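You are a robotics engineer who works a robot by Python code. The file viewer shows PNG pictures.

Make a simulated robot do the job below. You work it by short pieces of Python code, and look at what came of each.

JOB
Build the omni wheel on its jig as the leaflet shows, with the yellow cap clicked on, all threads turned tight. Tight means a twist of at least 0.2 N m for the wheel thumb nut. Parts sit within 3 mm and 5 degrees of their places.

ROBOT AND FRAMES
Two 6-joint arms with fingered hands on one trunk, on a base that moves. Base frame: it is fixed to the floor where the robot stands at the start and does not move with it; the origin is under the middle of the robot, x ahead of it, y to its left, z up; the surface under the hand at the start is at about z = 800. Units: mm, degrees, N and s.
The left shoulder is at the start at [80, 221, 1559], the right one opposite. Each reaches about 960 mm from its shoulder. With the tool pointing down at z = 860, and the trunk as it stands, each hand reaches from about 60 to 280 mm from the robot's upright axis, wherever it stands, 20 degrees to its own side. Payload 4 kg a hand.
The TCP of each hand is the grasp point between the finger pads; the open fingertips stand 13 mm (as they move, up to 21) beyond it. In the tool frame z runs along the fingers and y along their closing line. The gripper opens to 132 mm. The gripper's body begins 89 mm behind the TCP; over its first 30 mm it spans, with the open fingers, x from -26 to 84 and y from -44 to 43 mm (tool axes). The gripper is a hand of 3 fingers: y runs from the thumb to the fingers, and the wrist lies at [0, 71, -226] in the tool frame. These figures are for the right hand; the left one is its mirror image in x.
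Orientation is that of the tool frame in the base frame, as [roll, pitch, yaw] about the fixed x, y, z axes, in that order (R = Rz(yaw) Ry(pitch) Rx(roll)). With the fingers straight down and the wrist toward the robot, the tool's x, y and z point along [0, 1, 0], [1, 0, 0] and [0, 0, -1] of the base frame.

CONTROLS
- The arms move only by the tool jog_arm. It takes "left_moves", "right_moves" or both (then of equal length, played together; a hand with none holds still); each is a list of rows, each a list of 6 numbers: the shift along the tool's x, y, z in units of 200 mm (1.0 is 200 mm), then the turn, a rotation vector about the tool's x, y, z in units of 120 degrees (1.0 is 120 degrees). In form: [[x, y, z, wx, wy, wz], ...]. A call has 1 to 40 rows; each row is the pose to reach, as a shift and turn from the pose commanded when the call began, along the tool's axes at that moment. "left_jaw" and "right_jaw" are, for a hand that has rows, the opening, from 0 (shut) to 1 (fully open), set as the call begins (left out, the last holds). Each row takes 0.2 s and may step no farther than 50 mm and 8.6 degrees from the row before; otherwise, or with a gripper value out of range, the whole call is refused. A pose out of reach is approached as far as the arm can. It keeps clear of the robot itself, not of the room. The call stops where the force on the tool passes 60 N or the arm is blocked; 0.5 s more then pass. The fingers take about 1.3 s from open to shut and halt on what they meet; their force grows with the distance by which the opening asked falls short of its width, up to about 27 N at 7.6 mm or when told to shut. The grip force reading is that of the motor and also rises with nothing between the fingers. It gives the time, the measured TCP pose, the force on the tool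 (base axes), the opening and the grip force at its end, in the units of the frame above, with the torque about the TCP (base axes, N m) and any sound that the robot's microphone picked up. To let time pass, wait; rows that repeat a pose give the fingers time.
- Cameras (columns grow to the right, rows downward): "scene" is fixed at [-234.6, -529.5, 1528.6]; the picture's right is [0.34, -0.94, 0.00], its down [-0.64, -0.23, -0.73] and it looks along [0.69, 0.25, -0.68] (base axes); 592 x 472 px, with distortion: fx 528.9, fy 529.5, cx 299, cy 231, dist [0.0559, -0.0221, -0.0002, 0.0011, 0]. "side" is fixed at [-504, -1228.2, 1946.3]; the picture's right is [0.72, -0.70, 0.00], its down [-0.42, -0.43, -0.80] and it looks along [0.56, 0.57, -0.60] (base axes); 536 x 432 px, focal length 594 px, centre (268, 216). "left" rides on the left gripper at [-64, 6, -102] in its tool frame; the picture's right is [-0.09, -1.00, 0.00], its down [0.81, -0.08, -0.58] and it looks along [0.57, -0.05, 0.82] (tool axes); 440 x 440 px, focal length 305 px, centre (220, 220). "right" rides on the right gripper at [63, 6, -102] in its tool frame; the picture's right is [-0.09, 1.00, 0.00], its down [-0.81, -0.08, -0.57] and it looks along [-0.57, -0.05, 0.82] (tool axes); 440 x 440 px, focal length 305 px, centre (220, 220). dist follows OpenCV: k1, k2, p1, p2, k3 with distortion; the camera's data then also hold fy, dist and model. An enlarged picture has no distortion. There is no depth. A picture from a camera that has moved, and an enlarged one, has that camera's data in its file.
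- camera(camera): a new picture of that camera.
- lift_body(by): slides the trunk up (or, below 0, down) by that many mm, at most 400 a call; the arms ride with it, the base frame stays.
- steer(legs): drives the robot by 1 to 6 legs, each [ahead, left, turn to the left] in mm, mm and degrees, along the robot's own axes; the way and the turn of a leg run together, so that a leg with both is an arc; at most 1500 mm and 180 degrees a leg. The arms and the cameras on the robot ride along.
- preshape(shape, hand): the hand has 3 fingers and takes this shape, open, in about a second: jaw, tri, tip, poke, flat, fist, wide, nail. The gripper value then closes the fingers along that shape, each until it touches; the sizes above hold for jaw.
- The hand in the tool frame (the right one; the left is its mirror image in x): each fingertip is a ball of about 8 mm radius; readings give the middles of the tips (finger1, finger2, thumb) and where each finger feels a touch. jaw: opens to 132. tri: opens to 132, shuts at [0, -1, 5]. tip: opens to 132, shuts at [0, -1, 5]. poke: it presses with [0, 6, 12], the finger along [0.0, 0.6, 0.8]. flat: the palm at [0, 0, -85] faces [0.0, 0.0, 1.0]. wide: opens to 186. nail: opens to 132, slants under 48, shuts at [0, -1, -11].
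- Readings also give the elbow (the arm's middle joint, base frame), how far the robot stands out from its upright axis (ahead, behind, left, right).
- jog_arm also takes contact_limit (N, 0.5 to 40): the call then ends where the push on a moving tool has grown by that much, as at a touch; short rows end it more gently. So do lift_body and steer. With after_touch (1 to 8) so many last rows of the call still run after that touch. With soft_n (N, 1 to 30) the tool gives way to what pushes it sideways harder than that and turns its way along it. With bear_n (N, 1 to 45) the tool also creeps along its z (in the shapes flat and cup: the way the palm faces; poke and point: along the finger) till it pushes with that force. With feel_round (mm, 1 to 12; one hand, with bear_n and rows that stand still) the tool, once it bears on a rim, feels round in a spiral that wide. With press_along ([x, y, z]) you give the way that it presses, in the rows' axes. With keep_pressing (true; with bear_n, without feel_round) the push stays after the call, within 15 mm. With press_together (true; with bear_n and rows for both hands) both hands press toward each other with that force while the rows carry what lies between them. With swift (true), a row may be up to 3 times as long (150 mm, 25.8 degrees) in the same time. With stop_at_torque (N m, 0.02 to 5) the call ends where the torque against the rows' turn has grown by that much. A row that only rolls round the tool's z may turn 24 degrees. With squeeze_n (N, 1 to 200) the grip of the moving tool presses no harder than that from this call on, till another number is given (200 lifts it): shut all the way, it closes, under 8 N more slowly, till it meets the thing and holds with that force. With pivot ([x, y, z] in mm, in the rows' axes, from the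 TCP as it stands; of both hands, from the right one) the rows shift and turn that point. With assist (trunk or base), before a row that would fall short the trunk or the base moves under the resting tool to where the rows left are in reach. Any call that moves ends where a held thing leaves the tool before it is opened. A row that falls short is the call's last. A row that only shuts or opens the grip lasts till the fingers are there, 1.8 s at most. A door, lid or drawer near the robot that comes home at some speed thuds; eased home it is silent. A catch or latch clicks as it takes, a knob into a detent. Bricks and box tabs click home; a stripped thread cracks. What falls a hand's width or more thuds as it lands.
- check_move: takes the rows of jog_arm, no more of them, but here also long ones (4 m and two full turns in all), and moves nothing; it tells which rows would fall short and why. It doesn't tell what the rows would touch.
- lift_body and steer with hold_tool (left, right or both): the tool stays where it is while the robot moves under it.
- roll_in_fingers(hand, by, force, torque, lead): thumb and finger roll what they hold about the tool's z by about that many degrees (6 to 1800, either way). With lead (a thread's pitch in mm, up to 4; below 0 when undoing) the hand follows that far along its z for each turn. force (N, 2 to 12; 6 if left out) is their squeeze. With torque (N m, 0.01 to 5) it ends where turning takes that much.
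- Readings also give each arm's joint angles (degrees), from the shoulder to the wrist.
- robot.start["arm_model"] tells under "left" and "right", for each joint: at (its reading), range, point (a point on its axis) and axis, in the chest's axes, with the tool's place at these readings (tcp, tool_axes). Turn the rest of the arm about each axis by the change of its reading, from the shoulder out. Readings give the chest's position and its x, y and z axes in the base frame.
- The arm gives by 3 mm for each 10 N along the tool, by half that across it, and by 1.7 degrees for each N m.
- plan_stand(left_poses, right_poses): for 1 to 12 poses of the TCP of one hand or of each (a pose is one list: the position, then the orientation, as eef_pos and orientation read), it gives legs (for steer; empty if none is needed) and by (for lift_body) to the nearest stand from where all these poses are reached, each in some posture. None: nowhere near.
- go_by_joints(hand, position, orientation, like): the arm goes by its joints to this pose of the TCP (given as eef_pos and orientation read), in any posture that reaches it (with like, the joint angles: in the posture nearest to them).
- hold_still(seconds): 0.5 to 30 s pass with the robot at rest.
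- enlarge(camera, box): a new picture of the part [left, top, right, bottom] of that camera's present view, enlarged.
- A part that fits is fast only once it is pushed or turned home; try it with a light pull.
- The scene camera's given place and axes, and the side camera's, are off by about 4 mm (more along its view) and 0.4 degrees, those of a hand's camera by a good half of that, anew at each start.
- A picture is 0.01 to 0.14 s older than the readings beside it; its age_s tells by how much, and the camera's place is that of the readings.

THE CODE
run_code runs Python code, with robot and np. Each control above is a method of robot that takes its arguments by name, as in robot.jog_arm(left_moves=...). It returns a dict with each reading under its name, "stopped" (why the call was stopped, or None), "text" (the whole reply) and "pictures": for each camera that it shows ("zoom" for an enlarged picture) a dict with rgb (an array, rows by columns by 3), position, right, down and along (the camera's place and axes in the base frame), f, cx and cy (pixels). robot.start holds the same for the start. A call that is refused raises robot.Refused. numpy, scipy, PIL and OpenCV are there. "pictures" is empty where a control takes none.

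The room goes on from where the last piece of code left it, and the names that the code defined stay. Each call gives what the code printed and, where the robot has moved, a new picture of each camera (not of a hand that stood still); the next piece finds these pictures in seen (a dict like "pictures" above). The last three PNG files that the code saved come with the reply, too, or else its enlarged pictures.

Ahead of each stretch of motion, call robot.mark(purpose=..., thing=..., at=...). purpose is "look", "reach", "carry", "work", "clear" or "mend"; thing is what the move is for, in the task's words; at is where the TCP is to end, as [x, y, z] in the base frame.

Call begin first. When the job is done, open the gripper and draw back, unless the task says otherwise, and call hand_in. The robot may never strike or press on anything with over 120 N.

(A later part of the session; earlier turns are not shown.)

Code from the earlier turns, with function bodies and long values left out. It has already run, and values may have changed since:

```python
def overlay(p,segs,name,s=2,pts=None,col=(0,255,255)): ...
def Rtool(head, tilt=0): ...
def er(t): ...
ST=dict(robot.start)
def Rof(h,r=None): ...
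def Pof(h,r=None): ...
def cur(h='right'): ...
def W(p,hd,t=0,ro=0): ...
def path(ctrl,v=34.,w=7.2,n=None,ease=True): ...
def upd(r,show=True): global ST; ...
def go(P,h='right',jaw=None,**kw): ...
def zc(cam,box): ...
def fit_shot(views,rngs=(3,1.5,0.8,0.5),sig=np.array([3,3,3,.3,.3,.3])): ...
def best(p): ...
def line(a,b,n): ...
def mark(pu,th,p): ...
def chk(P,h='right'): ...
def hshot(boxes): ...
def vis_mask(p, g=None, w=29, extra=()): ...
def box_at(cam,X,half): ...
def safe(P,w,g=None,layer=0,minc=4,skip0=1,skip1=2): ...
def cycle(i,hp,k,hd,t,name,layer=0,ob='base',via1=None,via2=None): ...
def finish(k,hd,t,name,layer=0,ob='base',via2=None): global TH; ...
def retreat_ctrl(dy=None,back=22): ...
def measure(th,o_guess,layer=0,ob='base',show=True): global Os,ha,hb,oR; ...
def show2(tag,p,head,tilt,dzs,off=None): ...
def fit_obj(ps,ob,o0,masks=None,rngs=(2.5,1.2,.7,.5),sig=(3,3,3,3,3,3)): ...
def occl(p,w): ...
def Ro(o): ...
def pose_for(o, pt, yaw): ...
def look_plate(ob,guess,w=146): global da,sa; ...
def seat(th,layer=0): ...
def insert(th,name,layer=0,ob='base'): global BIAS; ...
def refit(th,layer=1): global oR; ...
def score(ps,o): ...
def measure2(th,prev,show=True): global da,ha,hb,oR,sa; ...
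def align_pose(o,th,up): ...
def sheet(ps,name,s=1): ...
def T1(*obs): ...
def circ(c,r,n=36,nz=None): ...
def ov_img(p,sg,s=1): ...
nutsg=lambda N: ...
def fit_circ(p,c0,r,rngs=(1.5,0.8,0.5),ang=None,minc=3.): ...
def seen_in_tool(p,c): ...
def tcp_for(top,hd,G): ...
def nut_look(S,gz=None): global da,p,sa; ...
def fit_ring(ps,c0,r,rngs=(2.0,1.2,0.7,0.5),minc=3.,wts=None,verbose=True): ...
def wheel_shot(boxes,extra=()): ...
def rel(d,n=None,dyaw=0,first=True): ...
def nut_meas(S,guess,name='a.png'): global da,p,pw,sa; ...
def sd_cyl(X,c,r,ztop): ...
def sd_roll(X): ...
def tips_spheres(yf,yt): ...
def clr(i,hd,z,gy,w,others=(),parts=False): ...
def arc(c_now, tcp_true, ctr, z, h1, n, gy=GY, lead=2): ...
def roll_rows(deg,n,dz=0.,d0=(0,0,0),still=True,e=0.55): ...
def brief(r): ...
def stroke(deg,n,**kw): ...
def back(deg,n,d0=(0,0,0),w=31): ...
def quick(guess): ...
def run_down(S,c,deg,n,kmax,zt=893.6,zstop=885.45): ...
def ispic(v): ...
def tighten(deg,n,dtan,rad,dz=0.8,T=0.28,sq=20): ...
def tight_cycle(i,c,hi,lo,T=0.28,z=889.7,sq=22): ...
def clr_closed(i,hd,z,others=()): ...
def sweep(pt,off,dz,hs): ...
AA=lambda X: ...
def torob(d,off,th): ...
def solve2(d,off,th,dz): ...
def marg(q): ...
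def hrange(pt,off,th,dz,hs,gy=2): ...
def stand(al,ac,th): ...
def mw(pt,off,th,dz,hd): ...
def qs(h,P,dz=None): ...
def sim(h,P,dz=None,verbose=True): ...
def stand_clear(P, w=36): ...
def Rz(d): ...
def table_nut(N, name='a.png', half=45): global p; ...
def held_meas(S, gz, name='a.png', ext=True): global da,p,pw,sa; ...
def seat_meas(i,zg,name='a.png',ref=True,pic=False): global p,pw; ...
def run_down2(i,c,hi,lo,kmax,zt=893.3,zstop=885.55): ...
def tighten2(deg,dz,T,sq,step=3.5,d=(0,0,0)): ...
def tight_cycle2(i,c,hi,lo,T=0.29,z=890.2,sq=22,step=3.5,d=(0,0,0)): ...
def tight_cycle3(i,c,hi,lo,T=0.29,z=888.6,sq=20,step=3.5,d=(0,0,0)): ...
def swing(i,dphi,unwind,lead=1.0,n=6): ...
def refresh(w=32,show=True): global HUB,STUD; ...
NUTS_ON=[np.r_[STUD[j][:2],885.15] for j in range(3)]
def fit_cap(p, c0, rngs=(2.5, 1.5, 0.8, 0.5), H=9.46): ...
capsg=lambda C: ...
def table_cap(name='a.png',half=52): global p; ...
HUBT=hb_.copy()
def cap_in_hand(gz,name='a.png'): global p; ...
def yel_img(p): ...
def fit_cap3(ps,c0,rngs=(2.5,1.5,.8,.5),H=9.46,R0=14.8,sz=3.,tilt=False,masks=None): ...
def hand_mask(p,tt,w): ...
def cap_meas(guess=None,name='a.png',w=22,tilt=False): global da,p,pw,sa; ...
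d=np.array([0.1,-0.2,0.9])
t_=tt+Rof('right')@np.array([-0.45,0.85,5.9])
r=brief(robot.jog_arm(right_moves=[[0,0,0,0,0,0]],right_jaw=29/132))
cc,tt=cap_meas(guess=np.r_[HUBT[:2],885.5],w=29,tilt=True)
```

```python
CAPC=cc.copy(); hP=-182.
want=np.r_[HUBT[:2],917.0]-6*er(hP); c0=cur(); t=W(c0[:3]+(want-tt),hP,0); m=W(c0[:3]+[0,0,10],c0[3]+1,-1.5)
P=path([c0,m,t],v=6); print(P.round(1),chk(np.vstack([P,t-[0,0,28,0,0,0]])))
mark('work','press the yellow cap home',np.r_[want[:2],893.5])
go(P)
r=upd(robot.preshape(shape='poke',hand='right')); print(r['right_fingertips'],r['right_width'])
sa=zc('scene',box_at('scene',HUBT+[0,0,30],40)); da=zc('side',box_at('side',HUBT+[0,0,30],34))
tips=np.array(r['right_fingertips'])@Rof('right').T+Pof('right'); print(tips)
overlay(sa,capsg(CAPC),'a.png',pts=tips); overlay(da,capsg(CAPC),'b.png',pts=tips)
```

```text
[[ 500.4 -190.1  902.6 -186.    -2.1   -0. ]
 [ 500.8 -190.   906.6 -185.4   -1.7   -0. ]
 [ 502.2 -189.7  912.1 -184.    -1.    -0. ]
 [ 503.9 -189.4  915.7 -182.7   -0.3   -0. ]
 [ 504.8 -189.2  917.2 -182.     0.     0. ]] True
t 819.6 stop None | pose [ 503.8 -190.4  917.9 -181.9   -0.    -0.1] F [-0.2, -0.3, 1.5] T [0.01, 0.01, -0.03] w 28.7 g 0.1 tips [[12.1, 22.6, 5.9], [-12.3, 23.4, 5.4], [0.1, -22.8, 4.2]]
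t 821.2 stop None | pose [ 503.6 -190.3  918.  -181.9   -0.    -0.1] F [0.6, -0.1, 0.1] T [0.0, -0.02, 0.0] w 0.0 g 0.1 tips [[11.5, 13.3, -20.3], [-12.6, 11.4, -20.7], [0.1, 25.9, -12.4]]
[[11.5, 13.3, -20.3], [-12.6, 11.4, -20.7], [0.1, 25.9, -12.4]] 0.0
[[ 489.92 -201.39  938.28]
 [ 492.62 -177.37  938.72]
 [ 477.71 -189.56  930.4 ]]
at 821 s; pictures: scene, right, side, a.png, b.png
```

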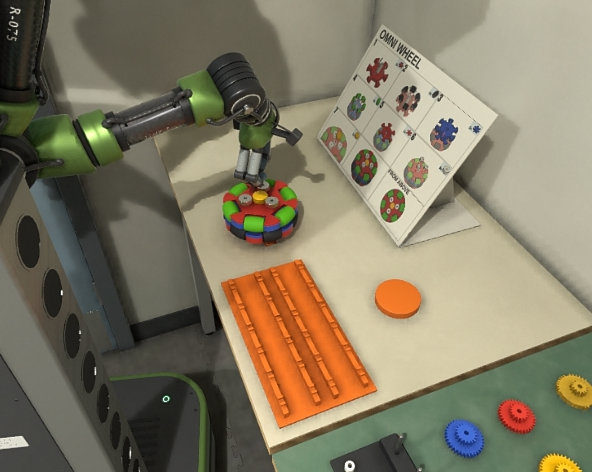

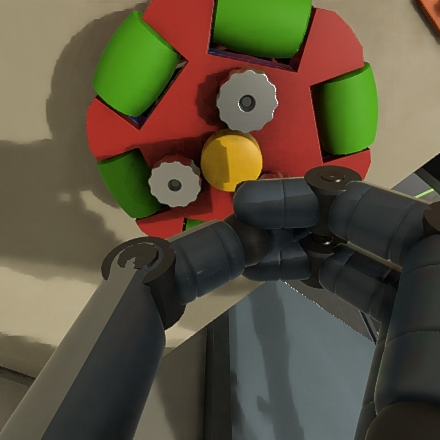

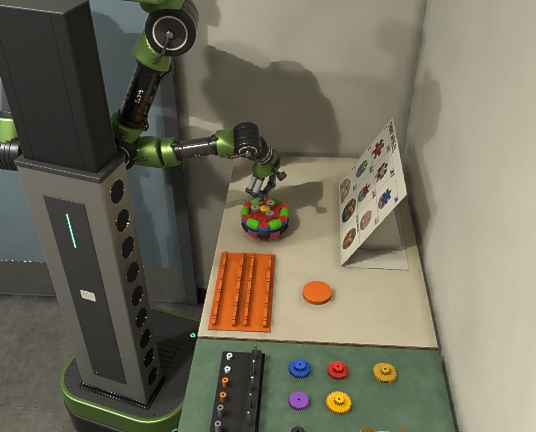

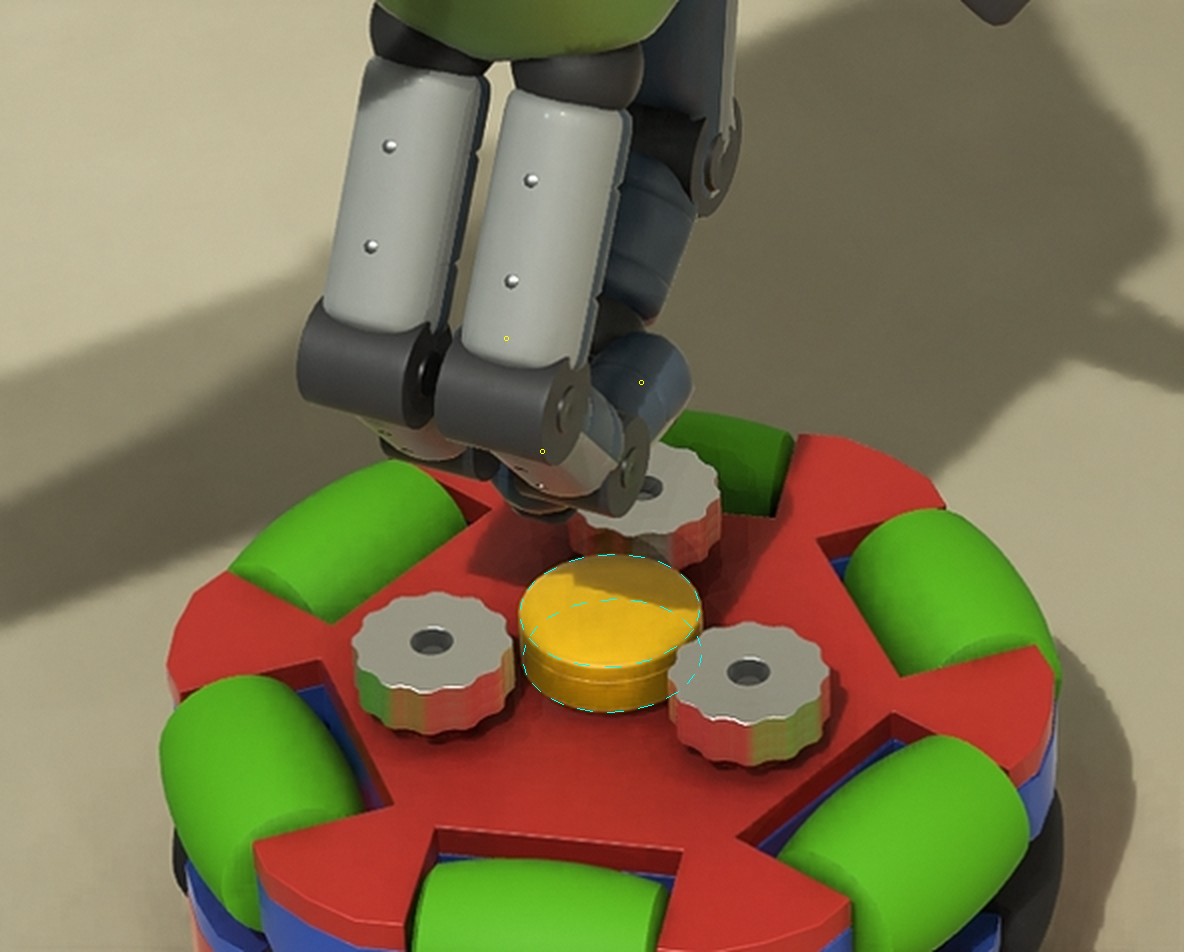

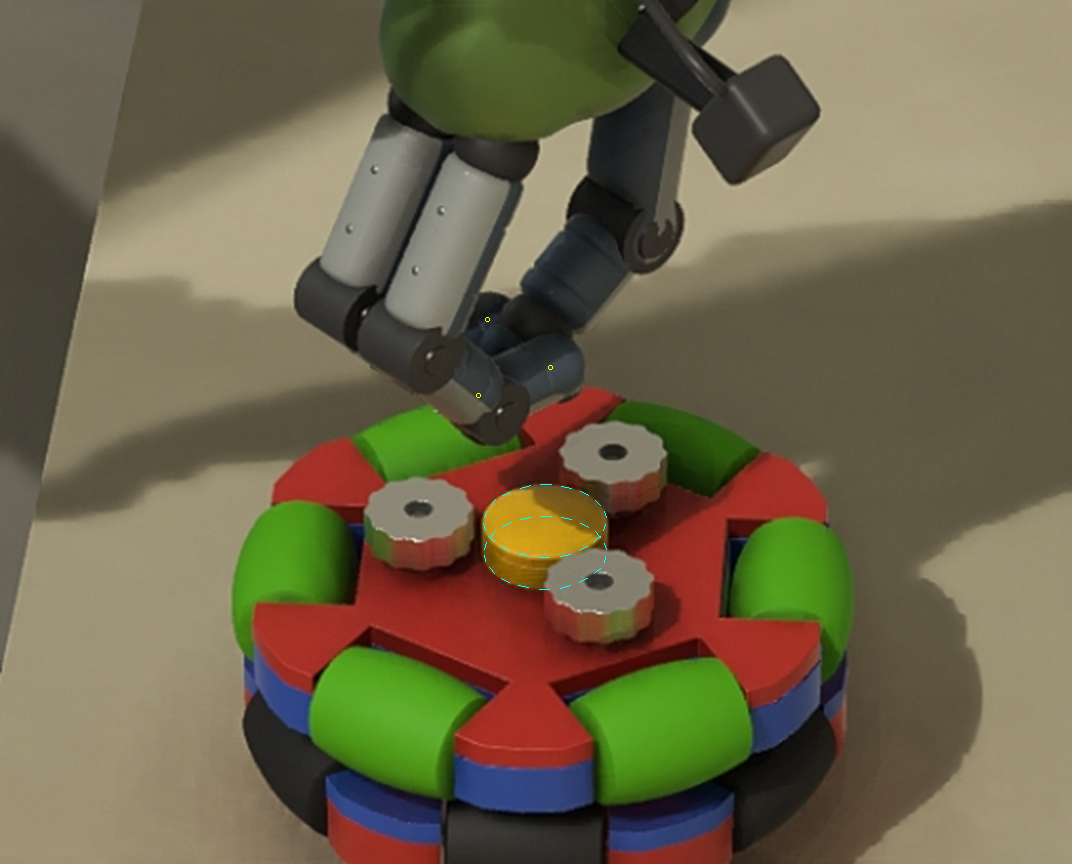

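```python
print(r['text'])
p,=hshot([[0,0,440,440]]); X=np.array([[0,6,12],[0,25.9,-12.4],[11.5,13.3,-20.3],[-12.6,11.4,-20.7]])@Rof('right').T+Pof('right'); overlay(p,[],'a.png',pts=X)
sa=zc('scene',box_at('scene',Pof('right')+[-15,0,15],24)); da=zc('side',box_at('side',Pof('right')+[-15,0,15],20)); overlay(sa,[],'b.png',pts=X); overlay(da,[],'c.png',pts=X)
```

```text
time_s: 821.2
left_eef_pos: [326.6, 455.4, 877.8]
left_orientation: [140.1, 0.2, 119.0]
left_ft_force: [0.1, -0.6, -0.7]
left_wrist_torque: [-0.02, -0.01, -0.02]
left_width: 132.2
left_grasp_force: 0.1
left_shape: jaw
left_fingertips: [[-12.5, 73.8, 4.4], [12.0, 73.4, 5.5], [-0.3, -75.4, 4.1]]
left_joint angles: [8.3, -35.4, 0.0, 125.8, 0.2, -90.6, -5.3]
left_elbow: [-36.0, 221.6, 1133.8]
right_eef_pos: [503.6, -190.3, 918.0]
right_orientation: [180.0, 0.1, -91.9]
right_ft_force: [0.6, -0.1, 0.1]
right_wrist_torque: [0.0, -0.02, 0.0]
right_width: 0.0
right_grasp_force: 0.1
right_shape: poke
right_fingertips: [[11.5, 13.3, -20.3], [-12.6, 11.4, -20.7], [0.1, 25.9, -12.4]]
right_joint angles: [69.3, -33.6, 0.0, 132.9, 27.1, -69.4, 135.9]
right_elbow: [184.1, 47.2, 1126.9]
trunk travel left (down, up): [-711.0, 129.0]
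robot x, y, heading: [143.9, 92.1, 26.0]
stands out: [397.0, 290.0, 302.0, 491.0]
chest position: [143.0, 91.0, 1458.5]
chest axes: [[0.8992, 0.4375, -0.0002], [-0.4375, 0.8992, -0.0001], [0.0001, 0.0002, 1.0]]
at 821 s; pictures: a.png, b.png, c.png
```

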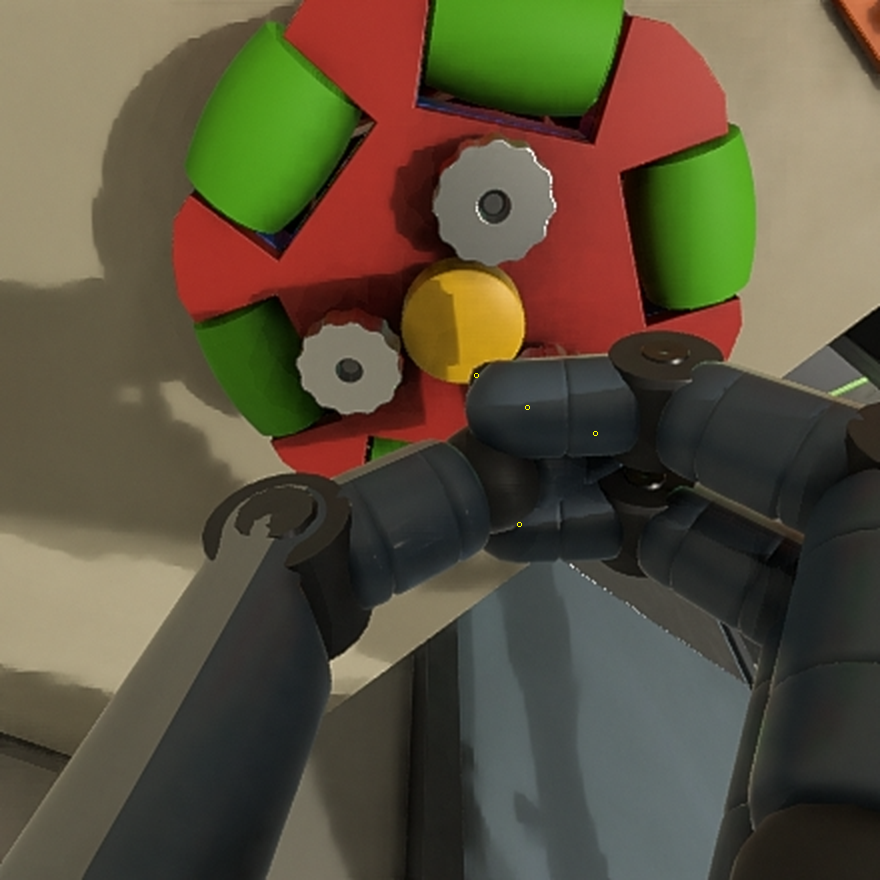

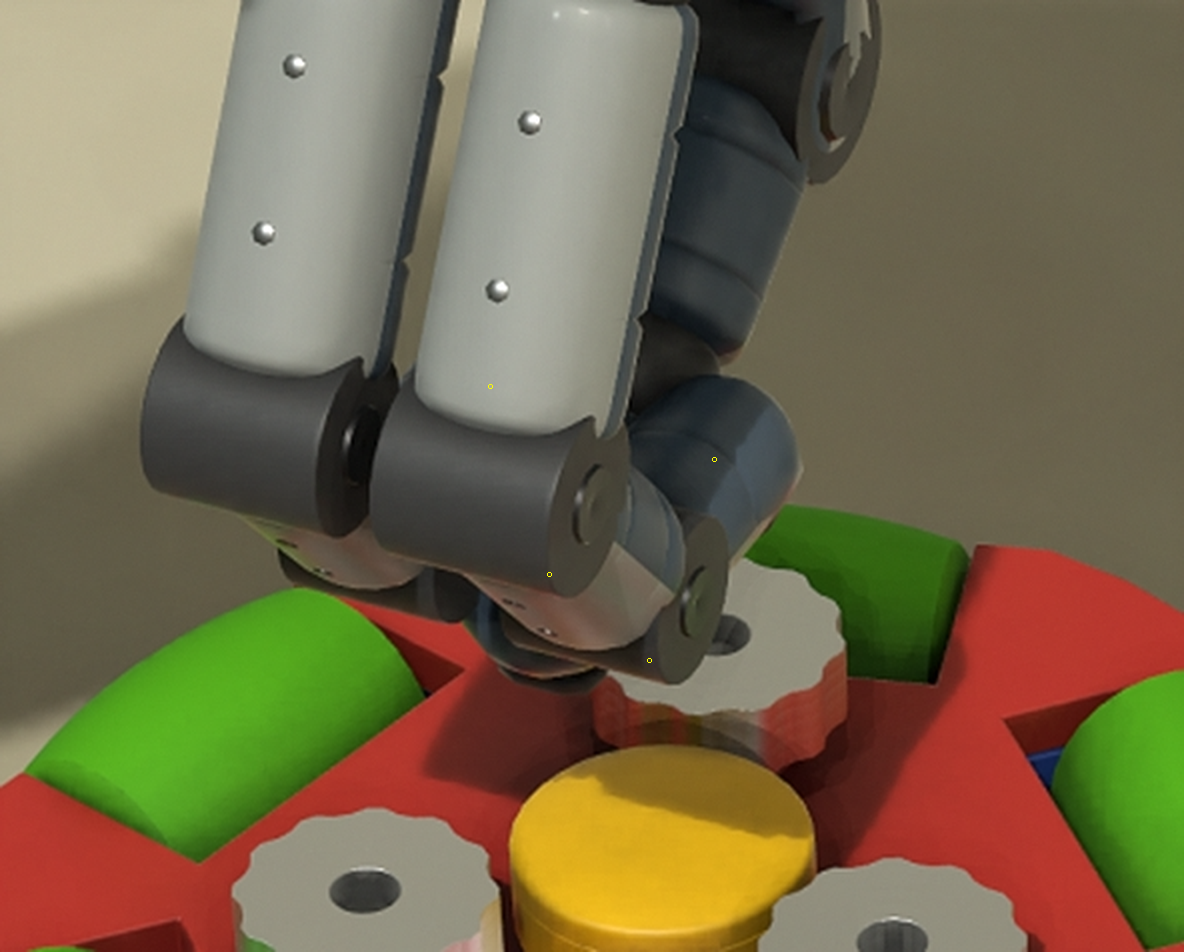

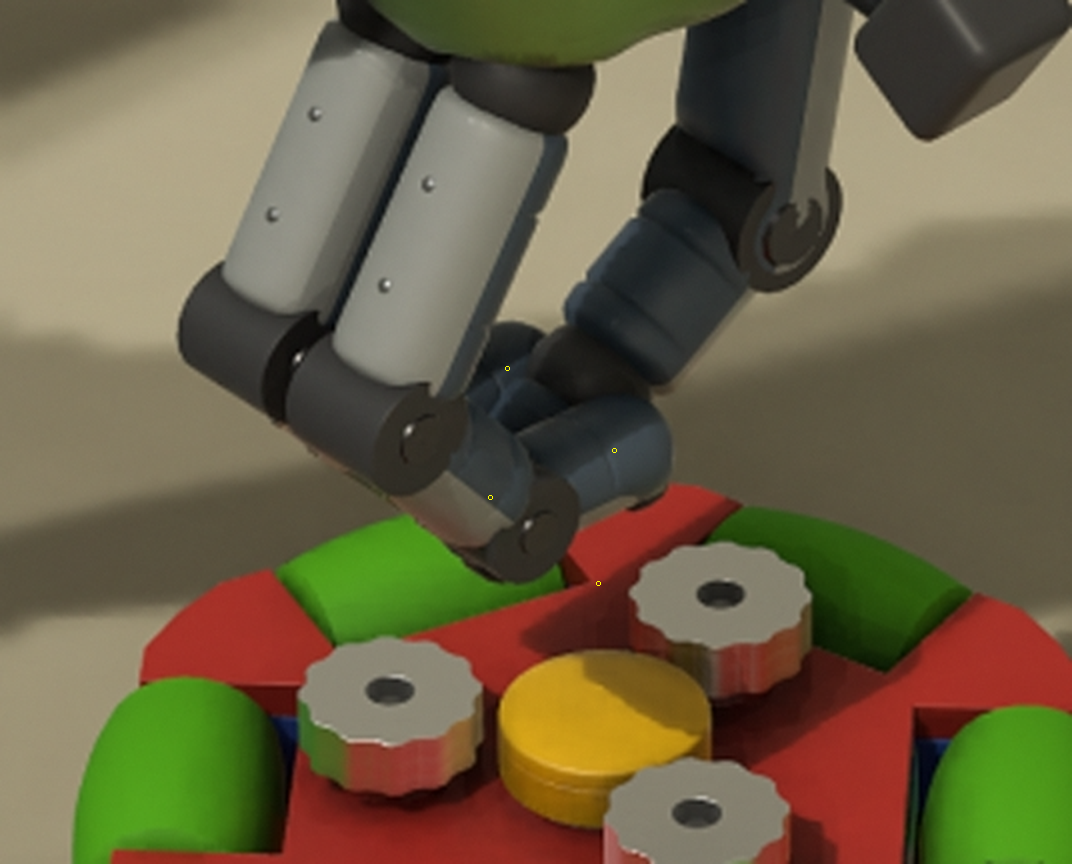

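```python
r=brief(robot.jog_arm(right_moves=[[0,0,0,0,0,0]],right_jaw=1.0,squeeze_n=200)); print(r['right_fingertips'],r.get('right_touch'))
X=np.vstack([[0,6,12],r['right_fingertips']])@Rof('right').T+Pof('right')
p,=hshot([[0,0,440,440]]); overlay(p,[],'a.png',pts=X)
da=zc('side',box_at('side',Pof('right')+[-15,0,15],20)); overlay(da,[],'c.png',pts=X)
```

```text
t 821.6 |  [ 503.7 -190.3  918.  -181.9   -0.    -0.1] F [0.2, -0.7, -0.8] T [-0.02, 0.01, 0.02] w 0.0 g 0.1 []
[[12.1, 13.7, -21.5], [-12.4, 12.9, -22.3], [0.0, 26.3, -12.8]] None
at 822 s; pictures: scene, side, a.png, c.png
```

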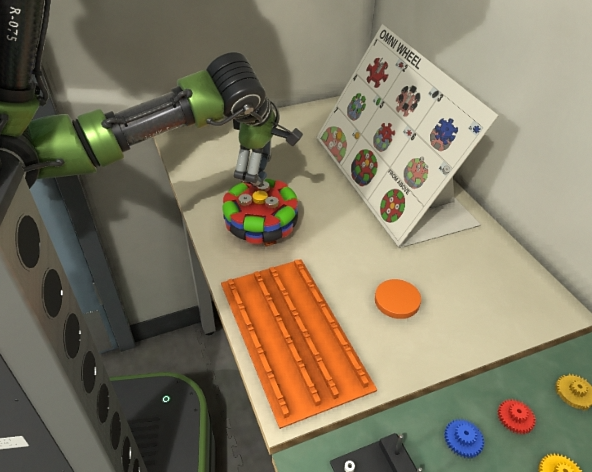

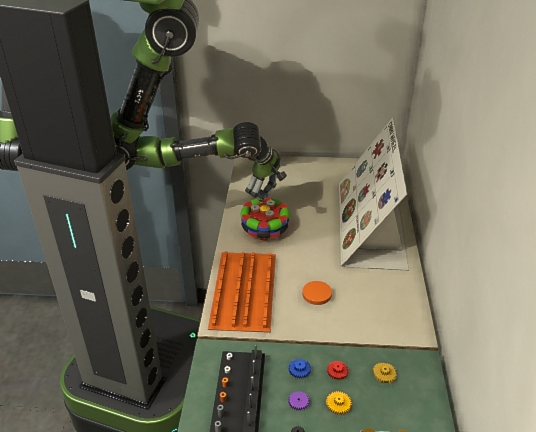

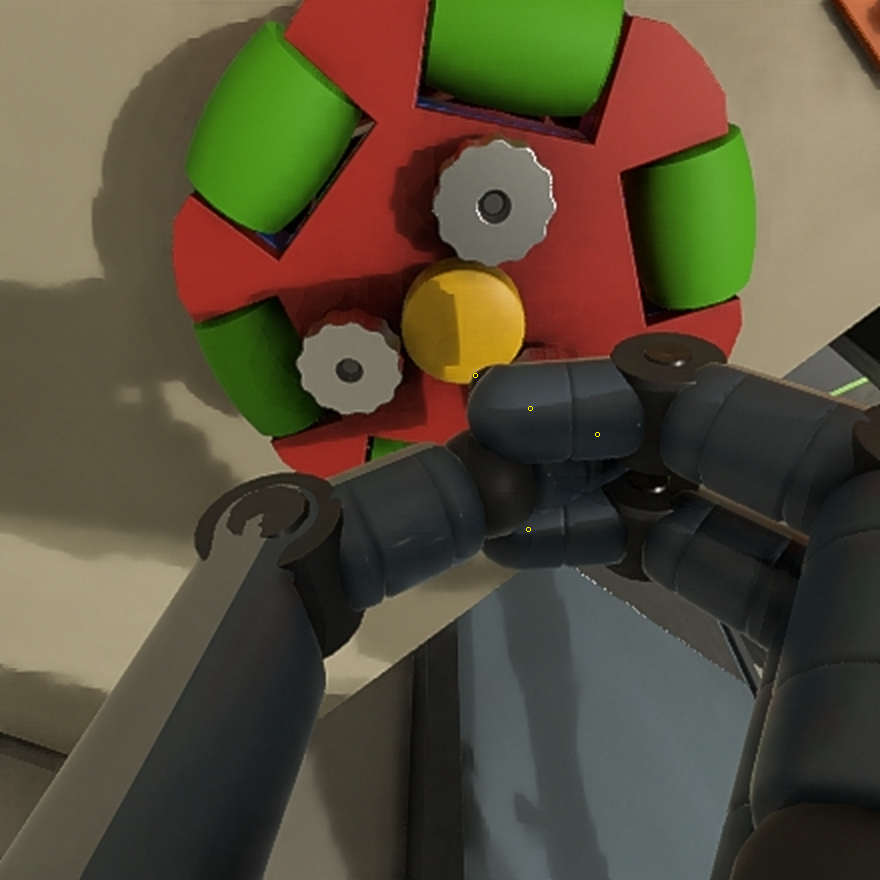

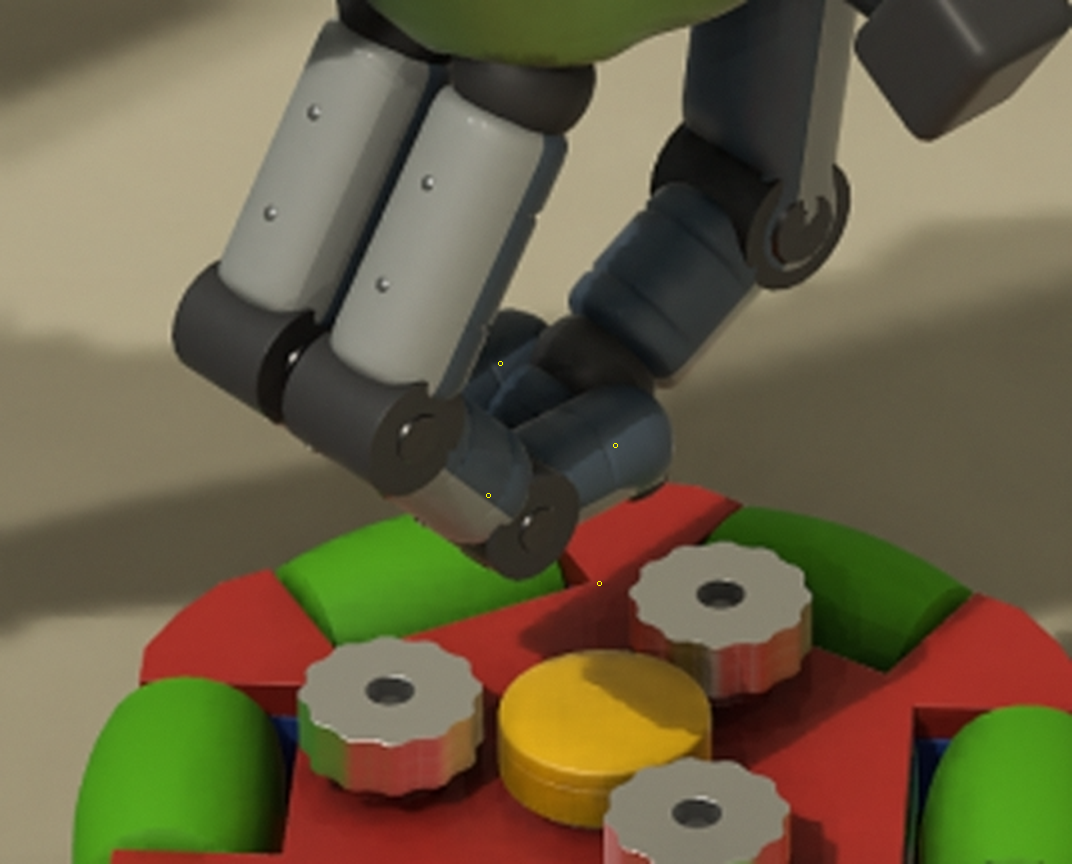

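```python
mark('mend','get one free fingertip for the yellow cap',np.r_[HUBT[:2]+38*er(-178)[:2],908])
r=upd(robot.preshape(shape='tip',hand='right')); print(r['right_fingertips'],r['right_width'])
pw,=wheel_shot([[40,0,400,360]],[np.r_[CAPC-[0,0,5],16]]+[np.r_[x-[0,0,5],14.5] for x in NUTS_ON]); tt=best(pw); print(tt)
hP=-178.; tP=-10.; TB=np.array([0,-38.6,4.1])
want=np.r_[HUBT[:2],883.0+9+9]-Rtool(hP,tP)@TB; c0=cur(); t=W(c0[:3]+(want-tt),hP,tP); m=t.copy(); m[2]=c0[2]; m[3:]=(c0[3:]+t[3:])/2; m[:2]=(c0[:2]*0.3+t[:2]*0.7)
P=path([c0,m,t],v=9); print(P.round(1)); sim('right',P); print(chk(np.vstack([P,t-[0,0,22,0,0,0]])))
```

```text
t 822.5 stop None | pose [ 503.7 -190.3  918.  -181.9   -0.    -0.1] F [-0.6, 0.2, 0.4] T [-0.02, 0.01, -0.02] w 130.3 g 0.1 tips [[11.8, 69.1, 7.0], [-12.4, 72.0, 6.1], [0.3, -69.5, 5.9]]
[[11.8, 69.1, 7.0], [-12.4, 72.0, 6.1], [0.3, -69.5, 5.9]] 130.3
[ 504.33 -189.79  917.31]
[[ 501.1 -190.4  918.  -181.7   -0.4   -0.1]
 [ 495.  -190.5  917.9 -181.3   -1.5   -0.1]
 [ 486.3 -190.7  917.4 -180.7   -3.2   -0.1]
 [ 477.6 -190.9  916.6 -179.9   -5.1   -0. ]
 [ 469.1 -191.2  915.1 -179.1   -7.3   -0. ]
 [ 463.2 -191.3  913.4 -178.3   -9.1   -0. ]
 [ 460.8 -191.4  912.4 -178.   -10.     0. ]]
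right rows 7 min margin 11 err 0.0 maxstep 2 q end [ 72. -33. 133.  22. -80. 132.]
True
at 823 s; pictures: scene, right, side, 1307_zoom.png
```

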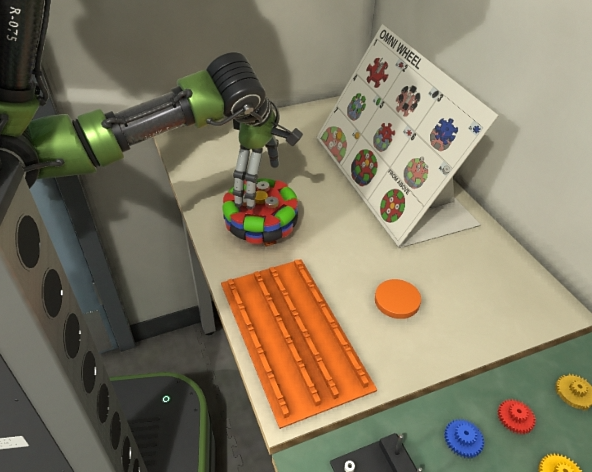

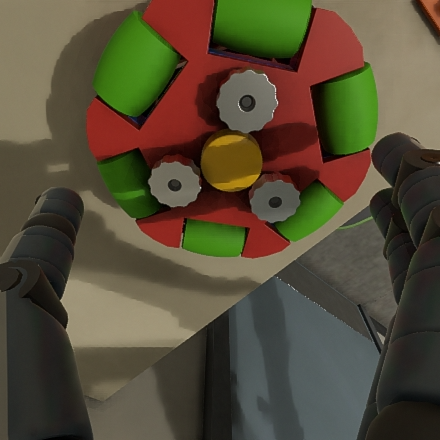

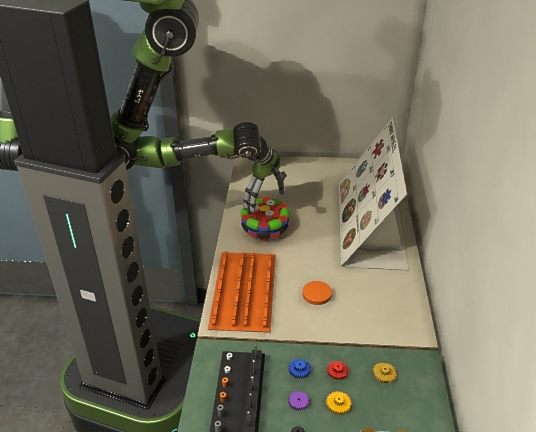

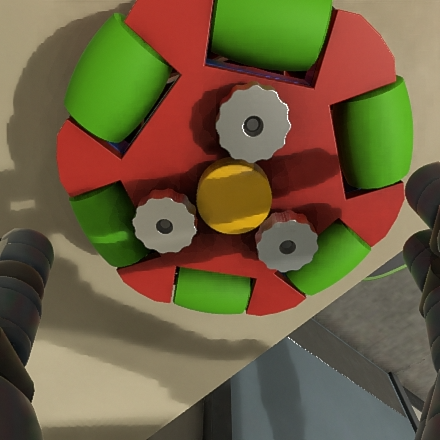

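```python
mark('work','press the yellow cap home',t-[0,0,11,0,0,0])
r=go(P,jaw=60/132)
def thumb_meas(name='a.png'):
    global pw,sa,da
    ex=[np.r_[CAPC-[0,0,5],16]]+[np.r_[x-[0,0,5],14.5] for x in NUTS_ON]
    ps=hshot([[0,20,360,380]]); fit_shot([(ps[0],'top2',None,vis_mask(ps[0],None,60,ex))]); pw=ps[0]; tt=best(pw)
    tb=tt+Rof('right')@np.array(ST['right_fingertips'][2]); print('thumb - hub',(tb-HUBT).round(1),'tcp',tt)
    sa=zc('scene',box_at('scene',HUBT+[0,0,10],20)); da=zc('side',box_at('side',HUBT+[0,0,10],16))
    ball=circ(tb,9)
    sheet([ov_img(q,capsg(CAPC)+ball) for q in (sa,da,pw)],name); return tb,tt
tb,tt=thumb_meas()
```

```text
t 824.5 stop None | pose [ 460.6  -189.8   910.9  -178.23   -9.8     0.2 ] F [0.0, -0.5, -0.5] T [0.04, 0.01, 0.01] w 59.0 g 0.0 tips [[12.1, 37.0, 5.2], [-12.6, 37.9, 5.6], [-0.1, -39.6, 4.1]]
thumb - hub [ 1.2  0.1 21.6] tcp [ 461.64 -190.73  910.92]
at 824 s; pictures: scene, right, side, a.png
```

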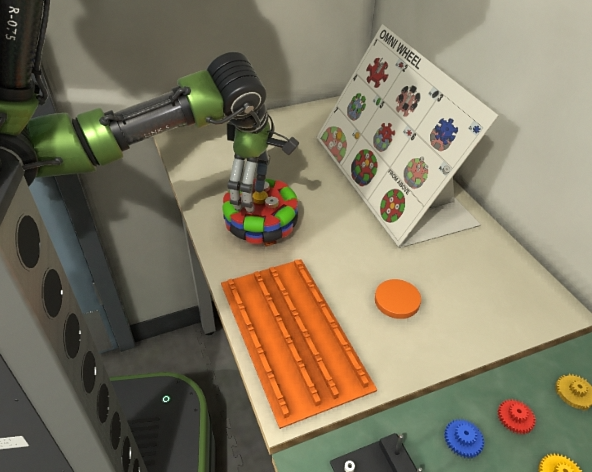

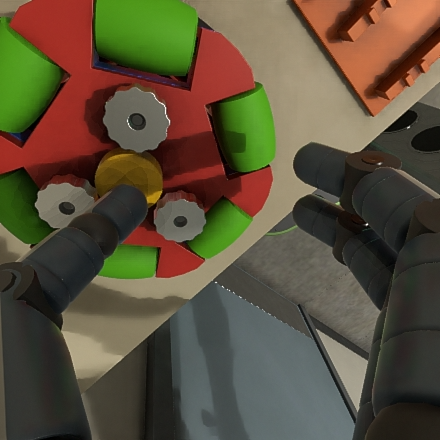

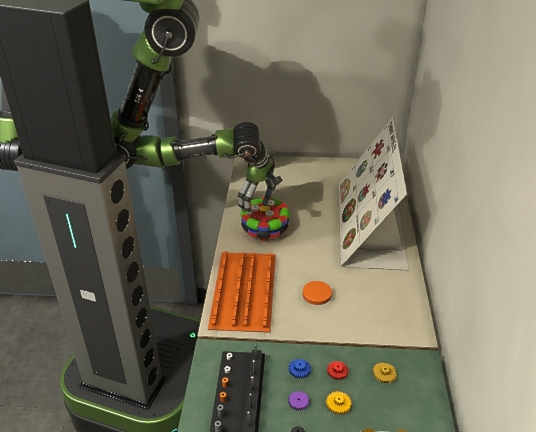

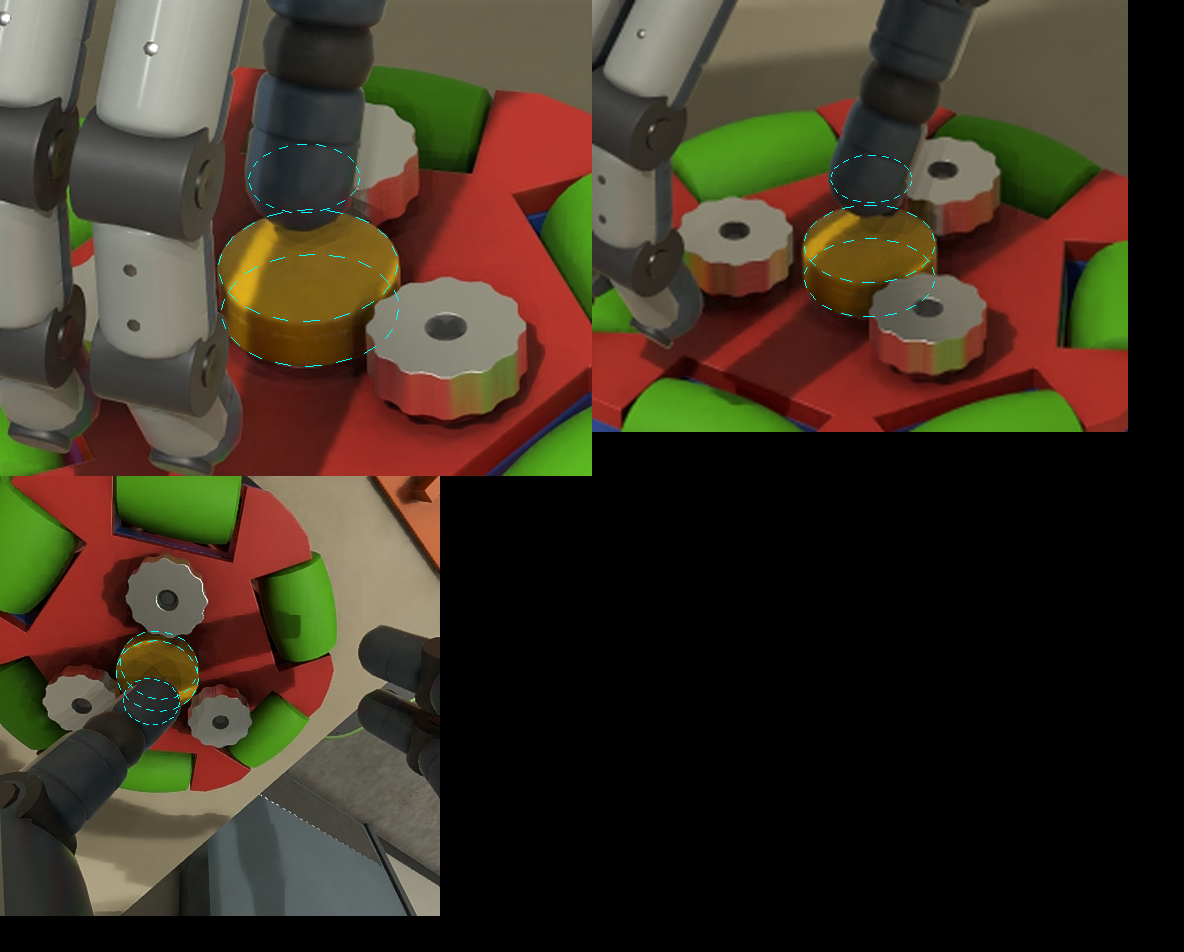

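```python
c0=cur(); a=c0.copy(); a[:3]+=[-2.8,0,-3]; b=a.copy(); b[2]-=3; e=b.copy(); e[2]-=13
r=go(np.vstack([[a],[b],line(b,e,13)]),contact_limit=15); print([l for l in r['text'].split('\n') if not l.startswith('left') and 'joint' not in l])
sa=zc('scene',box_at('scene',HUBT+[0,0,3],17)); da=zc('side',box_at('side',HUBT+[0,0,3],14))
x,n,e_=fit_cap3([sa,da],np.r_[HUBT[:2],882.3],tilt=True); print(x[:3]-HUBT,x[3:],n,e_)
sheet([ov_img(q,capsg(x[:3])) for q in (sa,da)],'a.png')
```

```text
t 827.4 stop stopped in row 12 (right hand): the force on the tool changed by as much as was asked; the commanded pose now lies on the row's line, as far along as the tool got | pose [ 459.5  -190.8   905.   -177.97   -9.2    -0.2 ] F [-1.9, 0.8, 4.9] T [0.06, -0.14, 0.01] w 60.6 g 0.0 tips [[12.1, 37.0, 5.2], [-12.6, 37.9, 5.6], [0.3, -40.5, 3.9]]
    ['right_touch: [-, -, [-0.1, -44.7, 13.6]]', 'heard: snap']
['time_s: 827.4', 'right_eef_pos: [459.5, -190.8, 905.0]', 'right_orientation: [170.8, 0.2, -88.0]', 'right_ft_force: [-1.9, 0.8, 4.9]', 'right_wrist_torque: [0.06, -0.14, 0.01]', 'right_width: 60.6', 'right_grasp_force: 0.0', 'right_shape: tip', 'right_fingertips: [[12.1, 37.0, 5.2], [-12.6, 37.9, 5.6], [0.3, -40.5, 3.9]]', 'right_touch: [-, -, [-0.1, -44.7, 13.6]]', 'right_elbow: [189.5, 57.7, 1126.2]', 'trunk travel left (down, up): [-711.0, 129.0]', 'robot x, y, heading: [143.9, 92.1, 26.0]', 'stands out: [397.0, 290.0, 303.0, 482.0]', 'chest position: [142.6, 91.1, 1458.3]', 'chest axes: [[0.8993, 0.4374, 0.0001], [-0.4374, 0.8993, -0.0003], [-0.0002, 0.0002, 1.0]]', 'heard: snap', "stopped in row 12 (right hand): the force on the tool changed by as much as was asked; the commanded pose now lies on the row's line, as far along as the tool got"]
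[ 0.31 -0.04  3.08] [14.93 -0.4   1.87] [61, 54] 0.06352745415067065
at 827 s; pictures: scene, right, side, a.png
```

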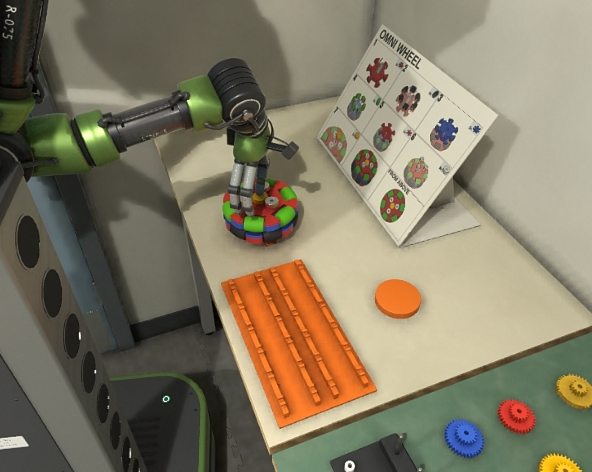

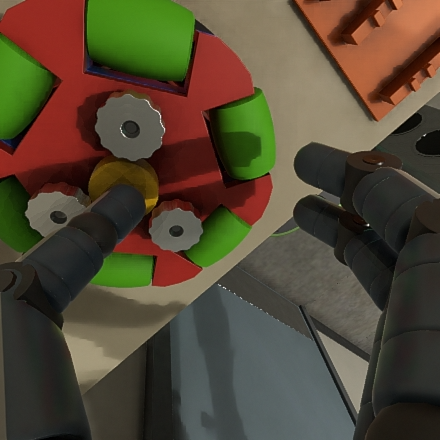

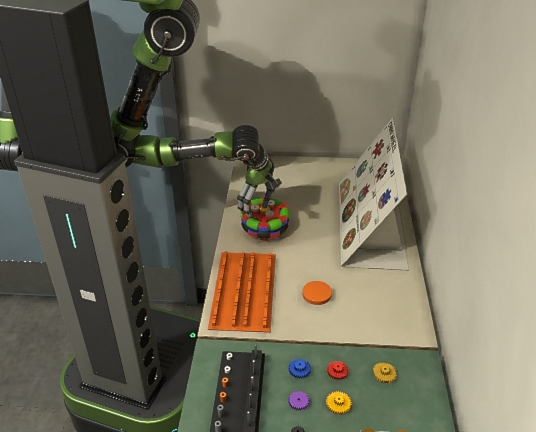

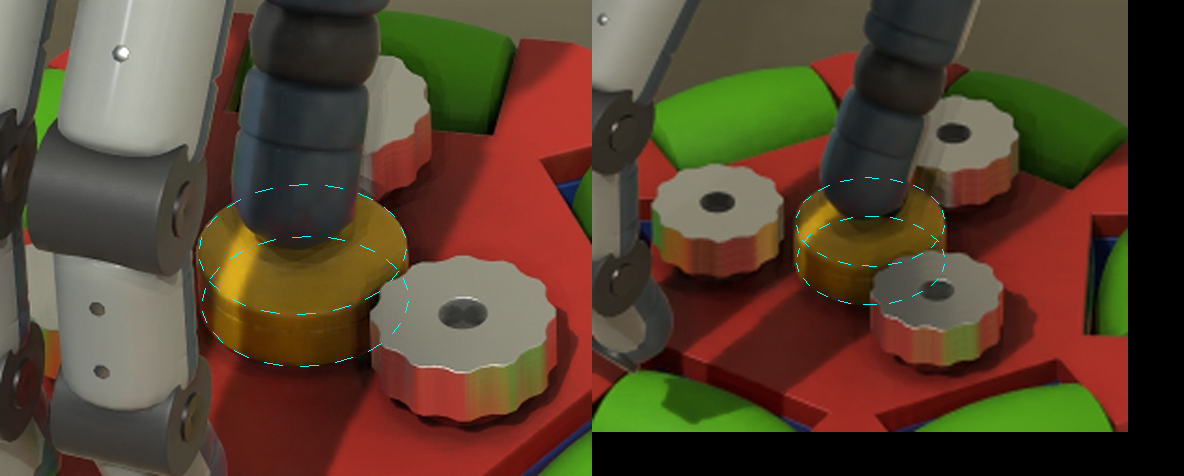

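```python
print(cur())
```

```text
[ 459.5  -190.8   905.   -177.97   -9.2    -0.2 ]
at 827 s; pictures: none, as the robot has not moved
```

```python
c0=cur()
print(ST['right_joint angles'])
for end in [W((470,-300,1000),-180,0),W((440,-320,1010),-180,0),W((400,-330,1010),-175,0)]:
    a=c0.copy(); a[2]+=25
    b=c0.copy(); b[2]+=90
    P=path([c0,a,b,end],v=30)
    print(len(P)); print(P.round(1)[:6])
    print(chk(P)); sim('right',P)
    try: print(stand_clear(P,132))
    except Exception as e: print(e)
```

```text
[72.5, -34.1, 0.0, 132.4, 23.2, -77.9, 130.7]
8
[[ 459.5 -190.9  913.3 -178.    -9.2   -0.2]
 [ 459.7 -193.   932.4 -178.    -9.    -0.2]
 [ 460.7 -203.1  957.9 -178.2   -8.2   -0.2]
 [ 462.5 -221.9  977.8 -178.5   -6.6   -0.1]
 [ 464.8 -246.2  990.4 -179.    -4.5   -0.1]
 [ 467.4 -272.7  997.2 -179.5   -2.3   -0.1]]
True
right rows 8 min margin 6 err 0.0 maxstep 5 q end [  95.  -17.  136.   38. -100.  124.]
{'leaflet': np.float64(99.0), 'wheel': np.float64(-1.0), 'walls': np.float64(99.0)}
9
[[ 459.5 -190.9  913.  -178.    -9.2   -0.2]
 [ 459.1 -193.2  931.6 -178.    -9.    -0.2]
 [ 457.6 -203.4  956.1 -178.2   -8.3   -0.2]
 [ 454.9 -221.1  975.8 -178.4   -7.    -0.2]
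 [ 451.5 -243.5  989.9 -178.8   -5.4   -0.1]
 [ 447.8 -268.2  999.6 -179.2   -3.7   -0.1]]
True
right rows 9 min margin 4 err 0.0 maxstep 6 q end [ 103.  -14.  136.   41. -106.  120.]
{'leaflet': np.float64(99.0), 'wheel': np.float64(-1.0), 'walls': np.float64(99.0)}
9
[[ 459.4 -190.9  913.8 -178.    -9.2   -0.2]
 [ 458.1 -194.   934.  -177.9   -9.    -0.2]
 [ 452.7 -206.8  959.5 -177.6   -8.1   -0.2]
 [ 443.9 -227.2  978.5 -177.2   -6.8   -0.1]
 [ 433.7 -251.3  991.5 -176.7   -5.2   -0.1]
 [ 422.7 -276.9 1000.4 -176.1   -3.5   -0.1]]
right hand would fall short: row 8, 9 (row 8: joint 1 at its end (1 is at the shoulder); short by 18.0 mm and 1.0 degrees; no clear posture reaches the last pose from here; it does with the base 0.0 mm ahead and 100.0 to the left; it does with the tool turned by [-11.0, 10.0, 0.0] degrees about the base axes; with assist the robot looks for a place from which the rows are in reach)
right fingertips at the last pose, as now bent (base frame): [[364.0, -344.0, 1005.0], [361.0, -320.0, 1005.0], [440.0, -325.0, 1005.0]]
False
right rows 9 min margin -5 err 0.0 maxstep 8 q end [ 112.  -12.  135.   45. -115.  111.]
{'leaflet': np.float64(99.0), 'wheel': np.float64(-0.0), 'walls': np.float64(99.0)}
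at 827 s; pictures: scene, side
```

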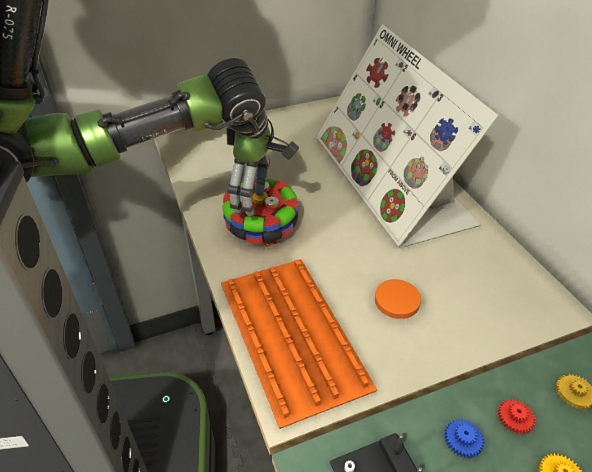

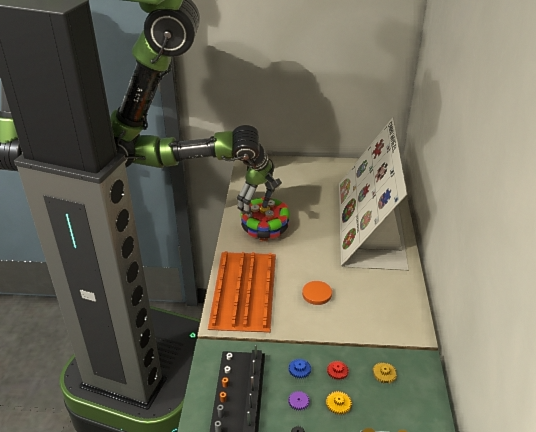

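```python
from PIL import Image
p=robot.camera(camera='scene')['pictures']['scene']; Image.fromarray(p['rgb']).resize((1184,944)).save('sc.png')
p=robot.camera(camera='side')['pictures']['side']; Image.fromarray(p['rgb']).resize((1072,864)).save('sd.png')
```

```text
at 827 s; pictures: sc.png, sd.png
```

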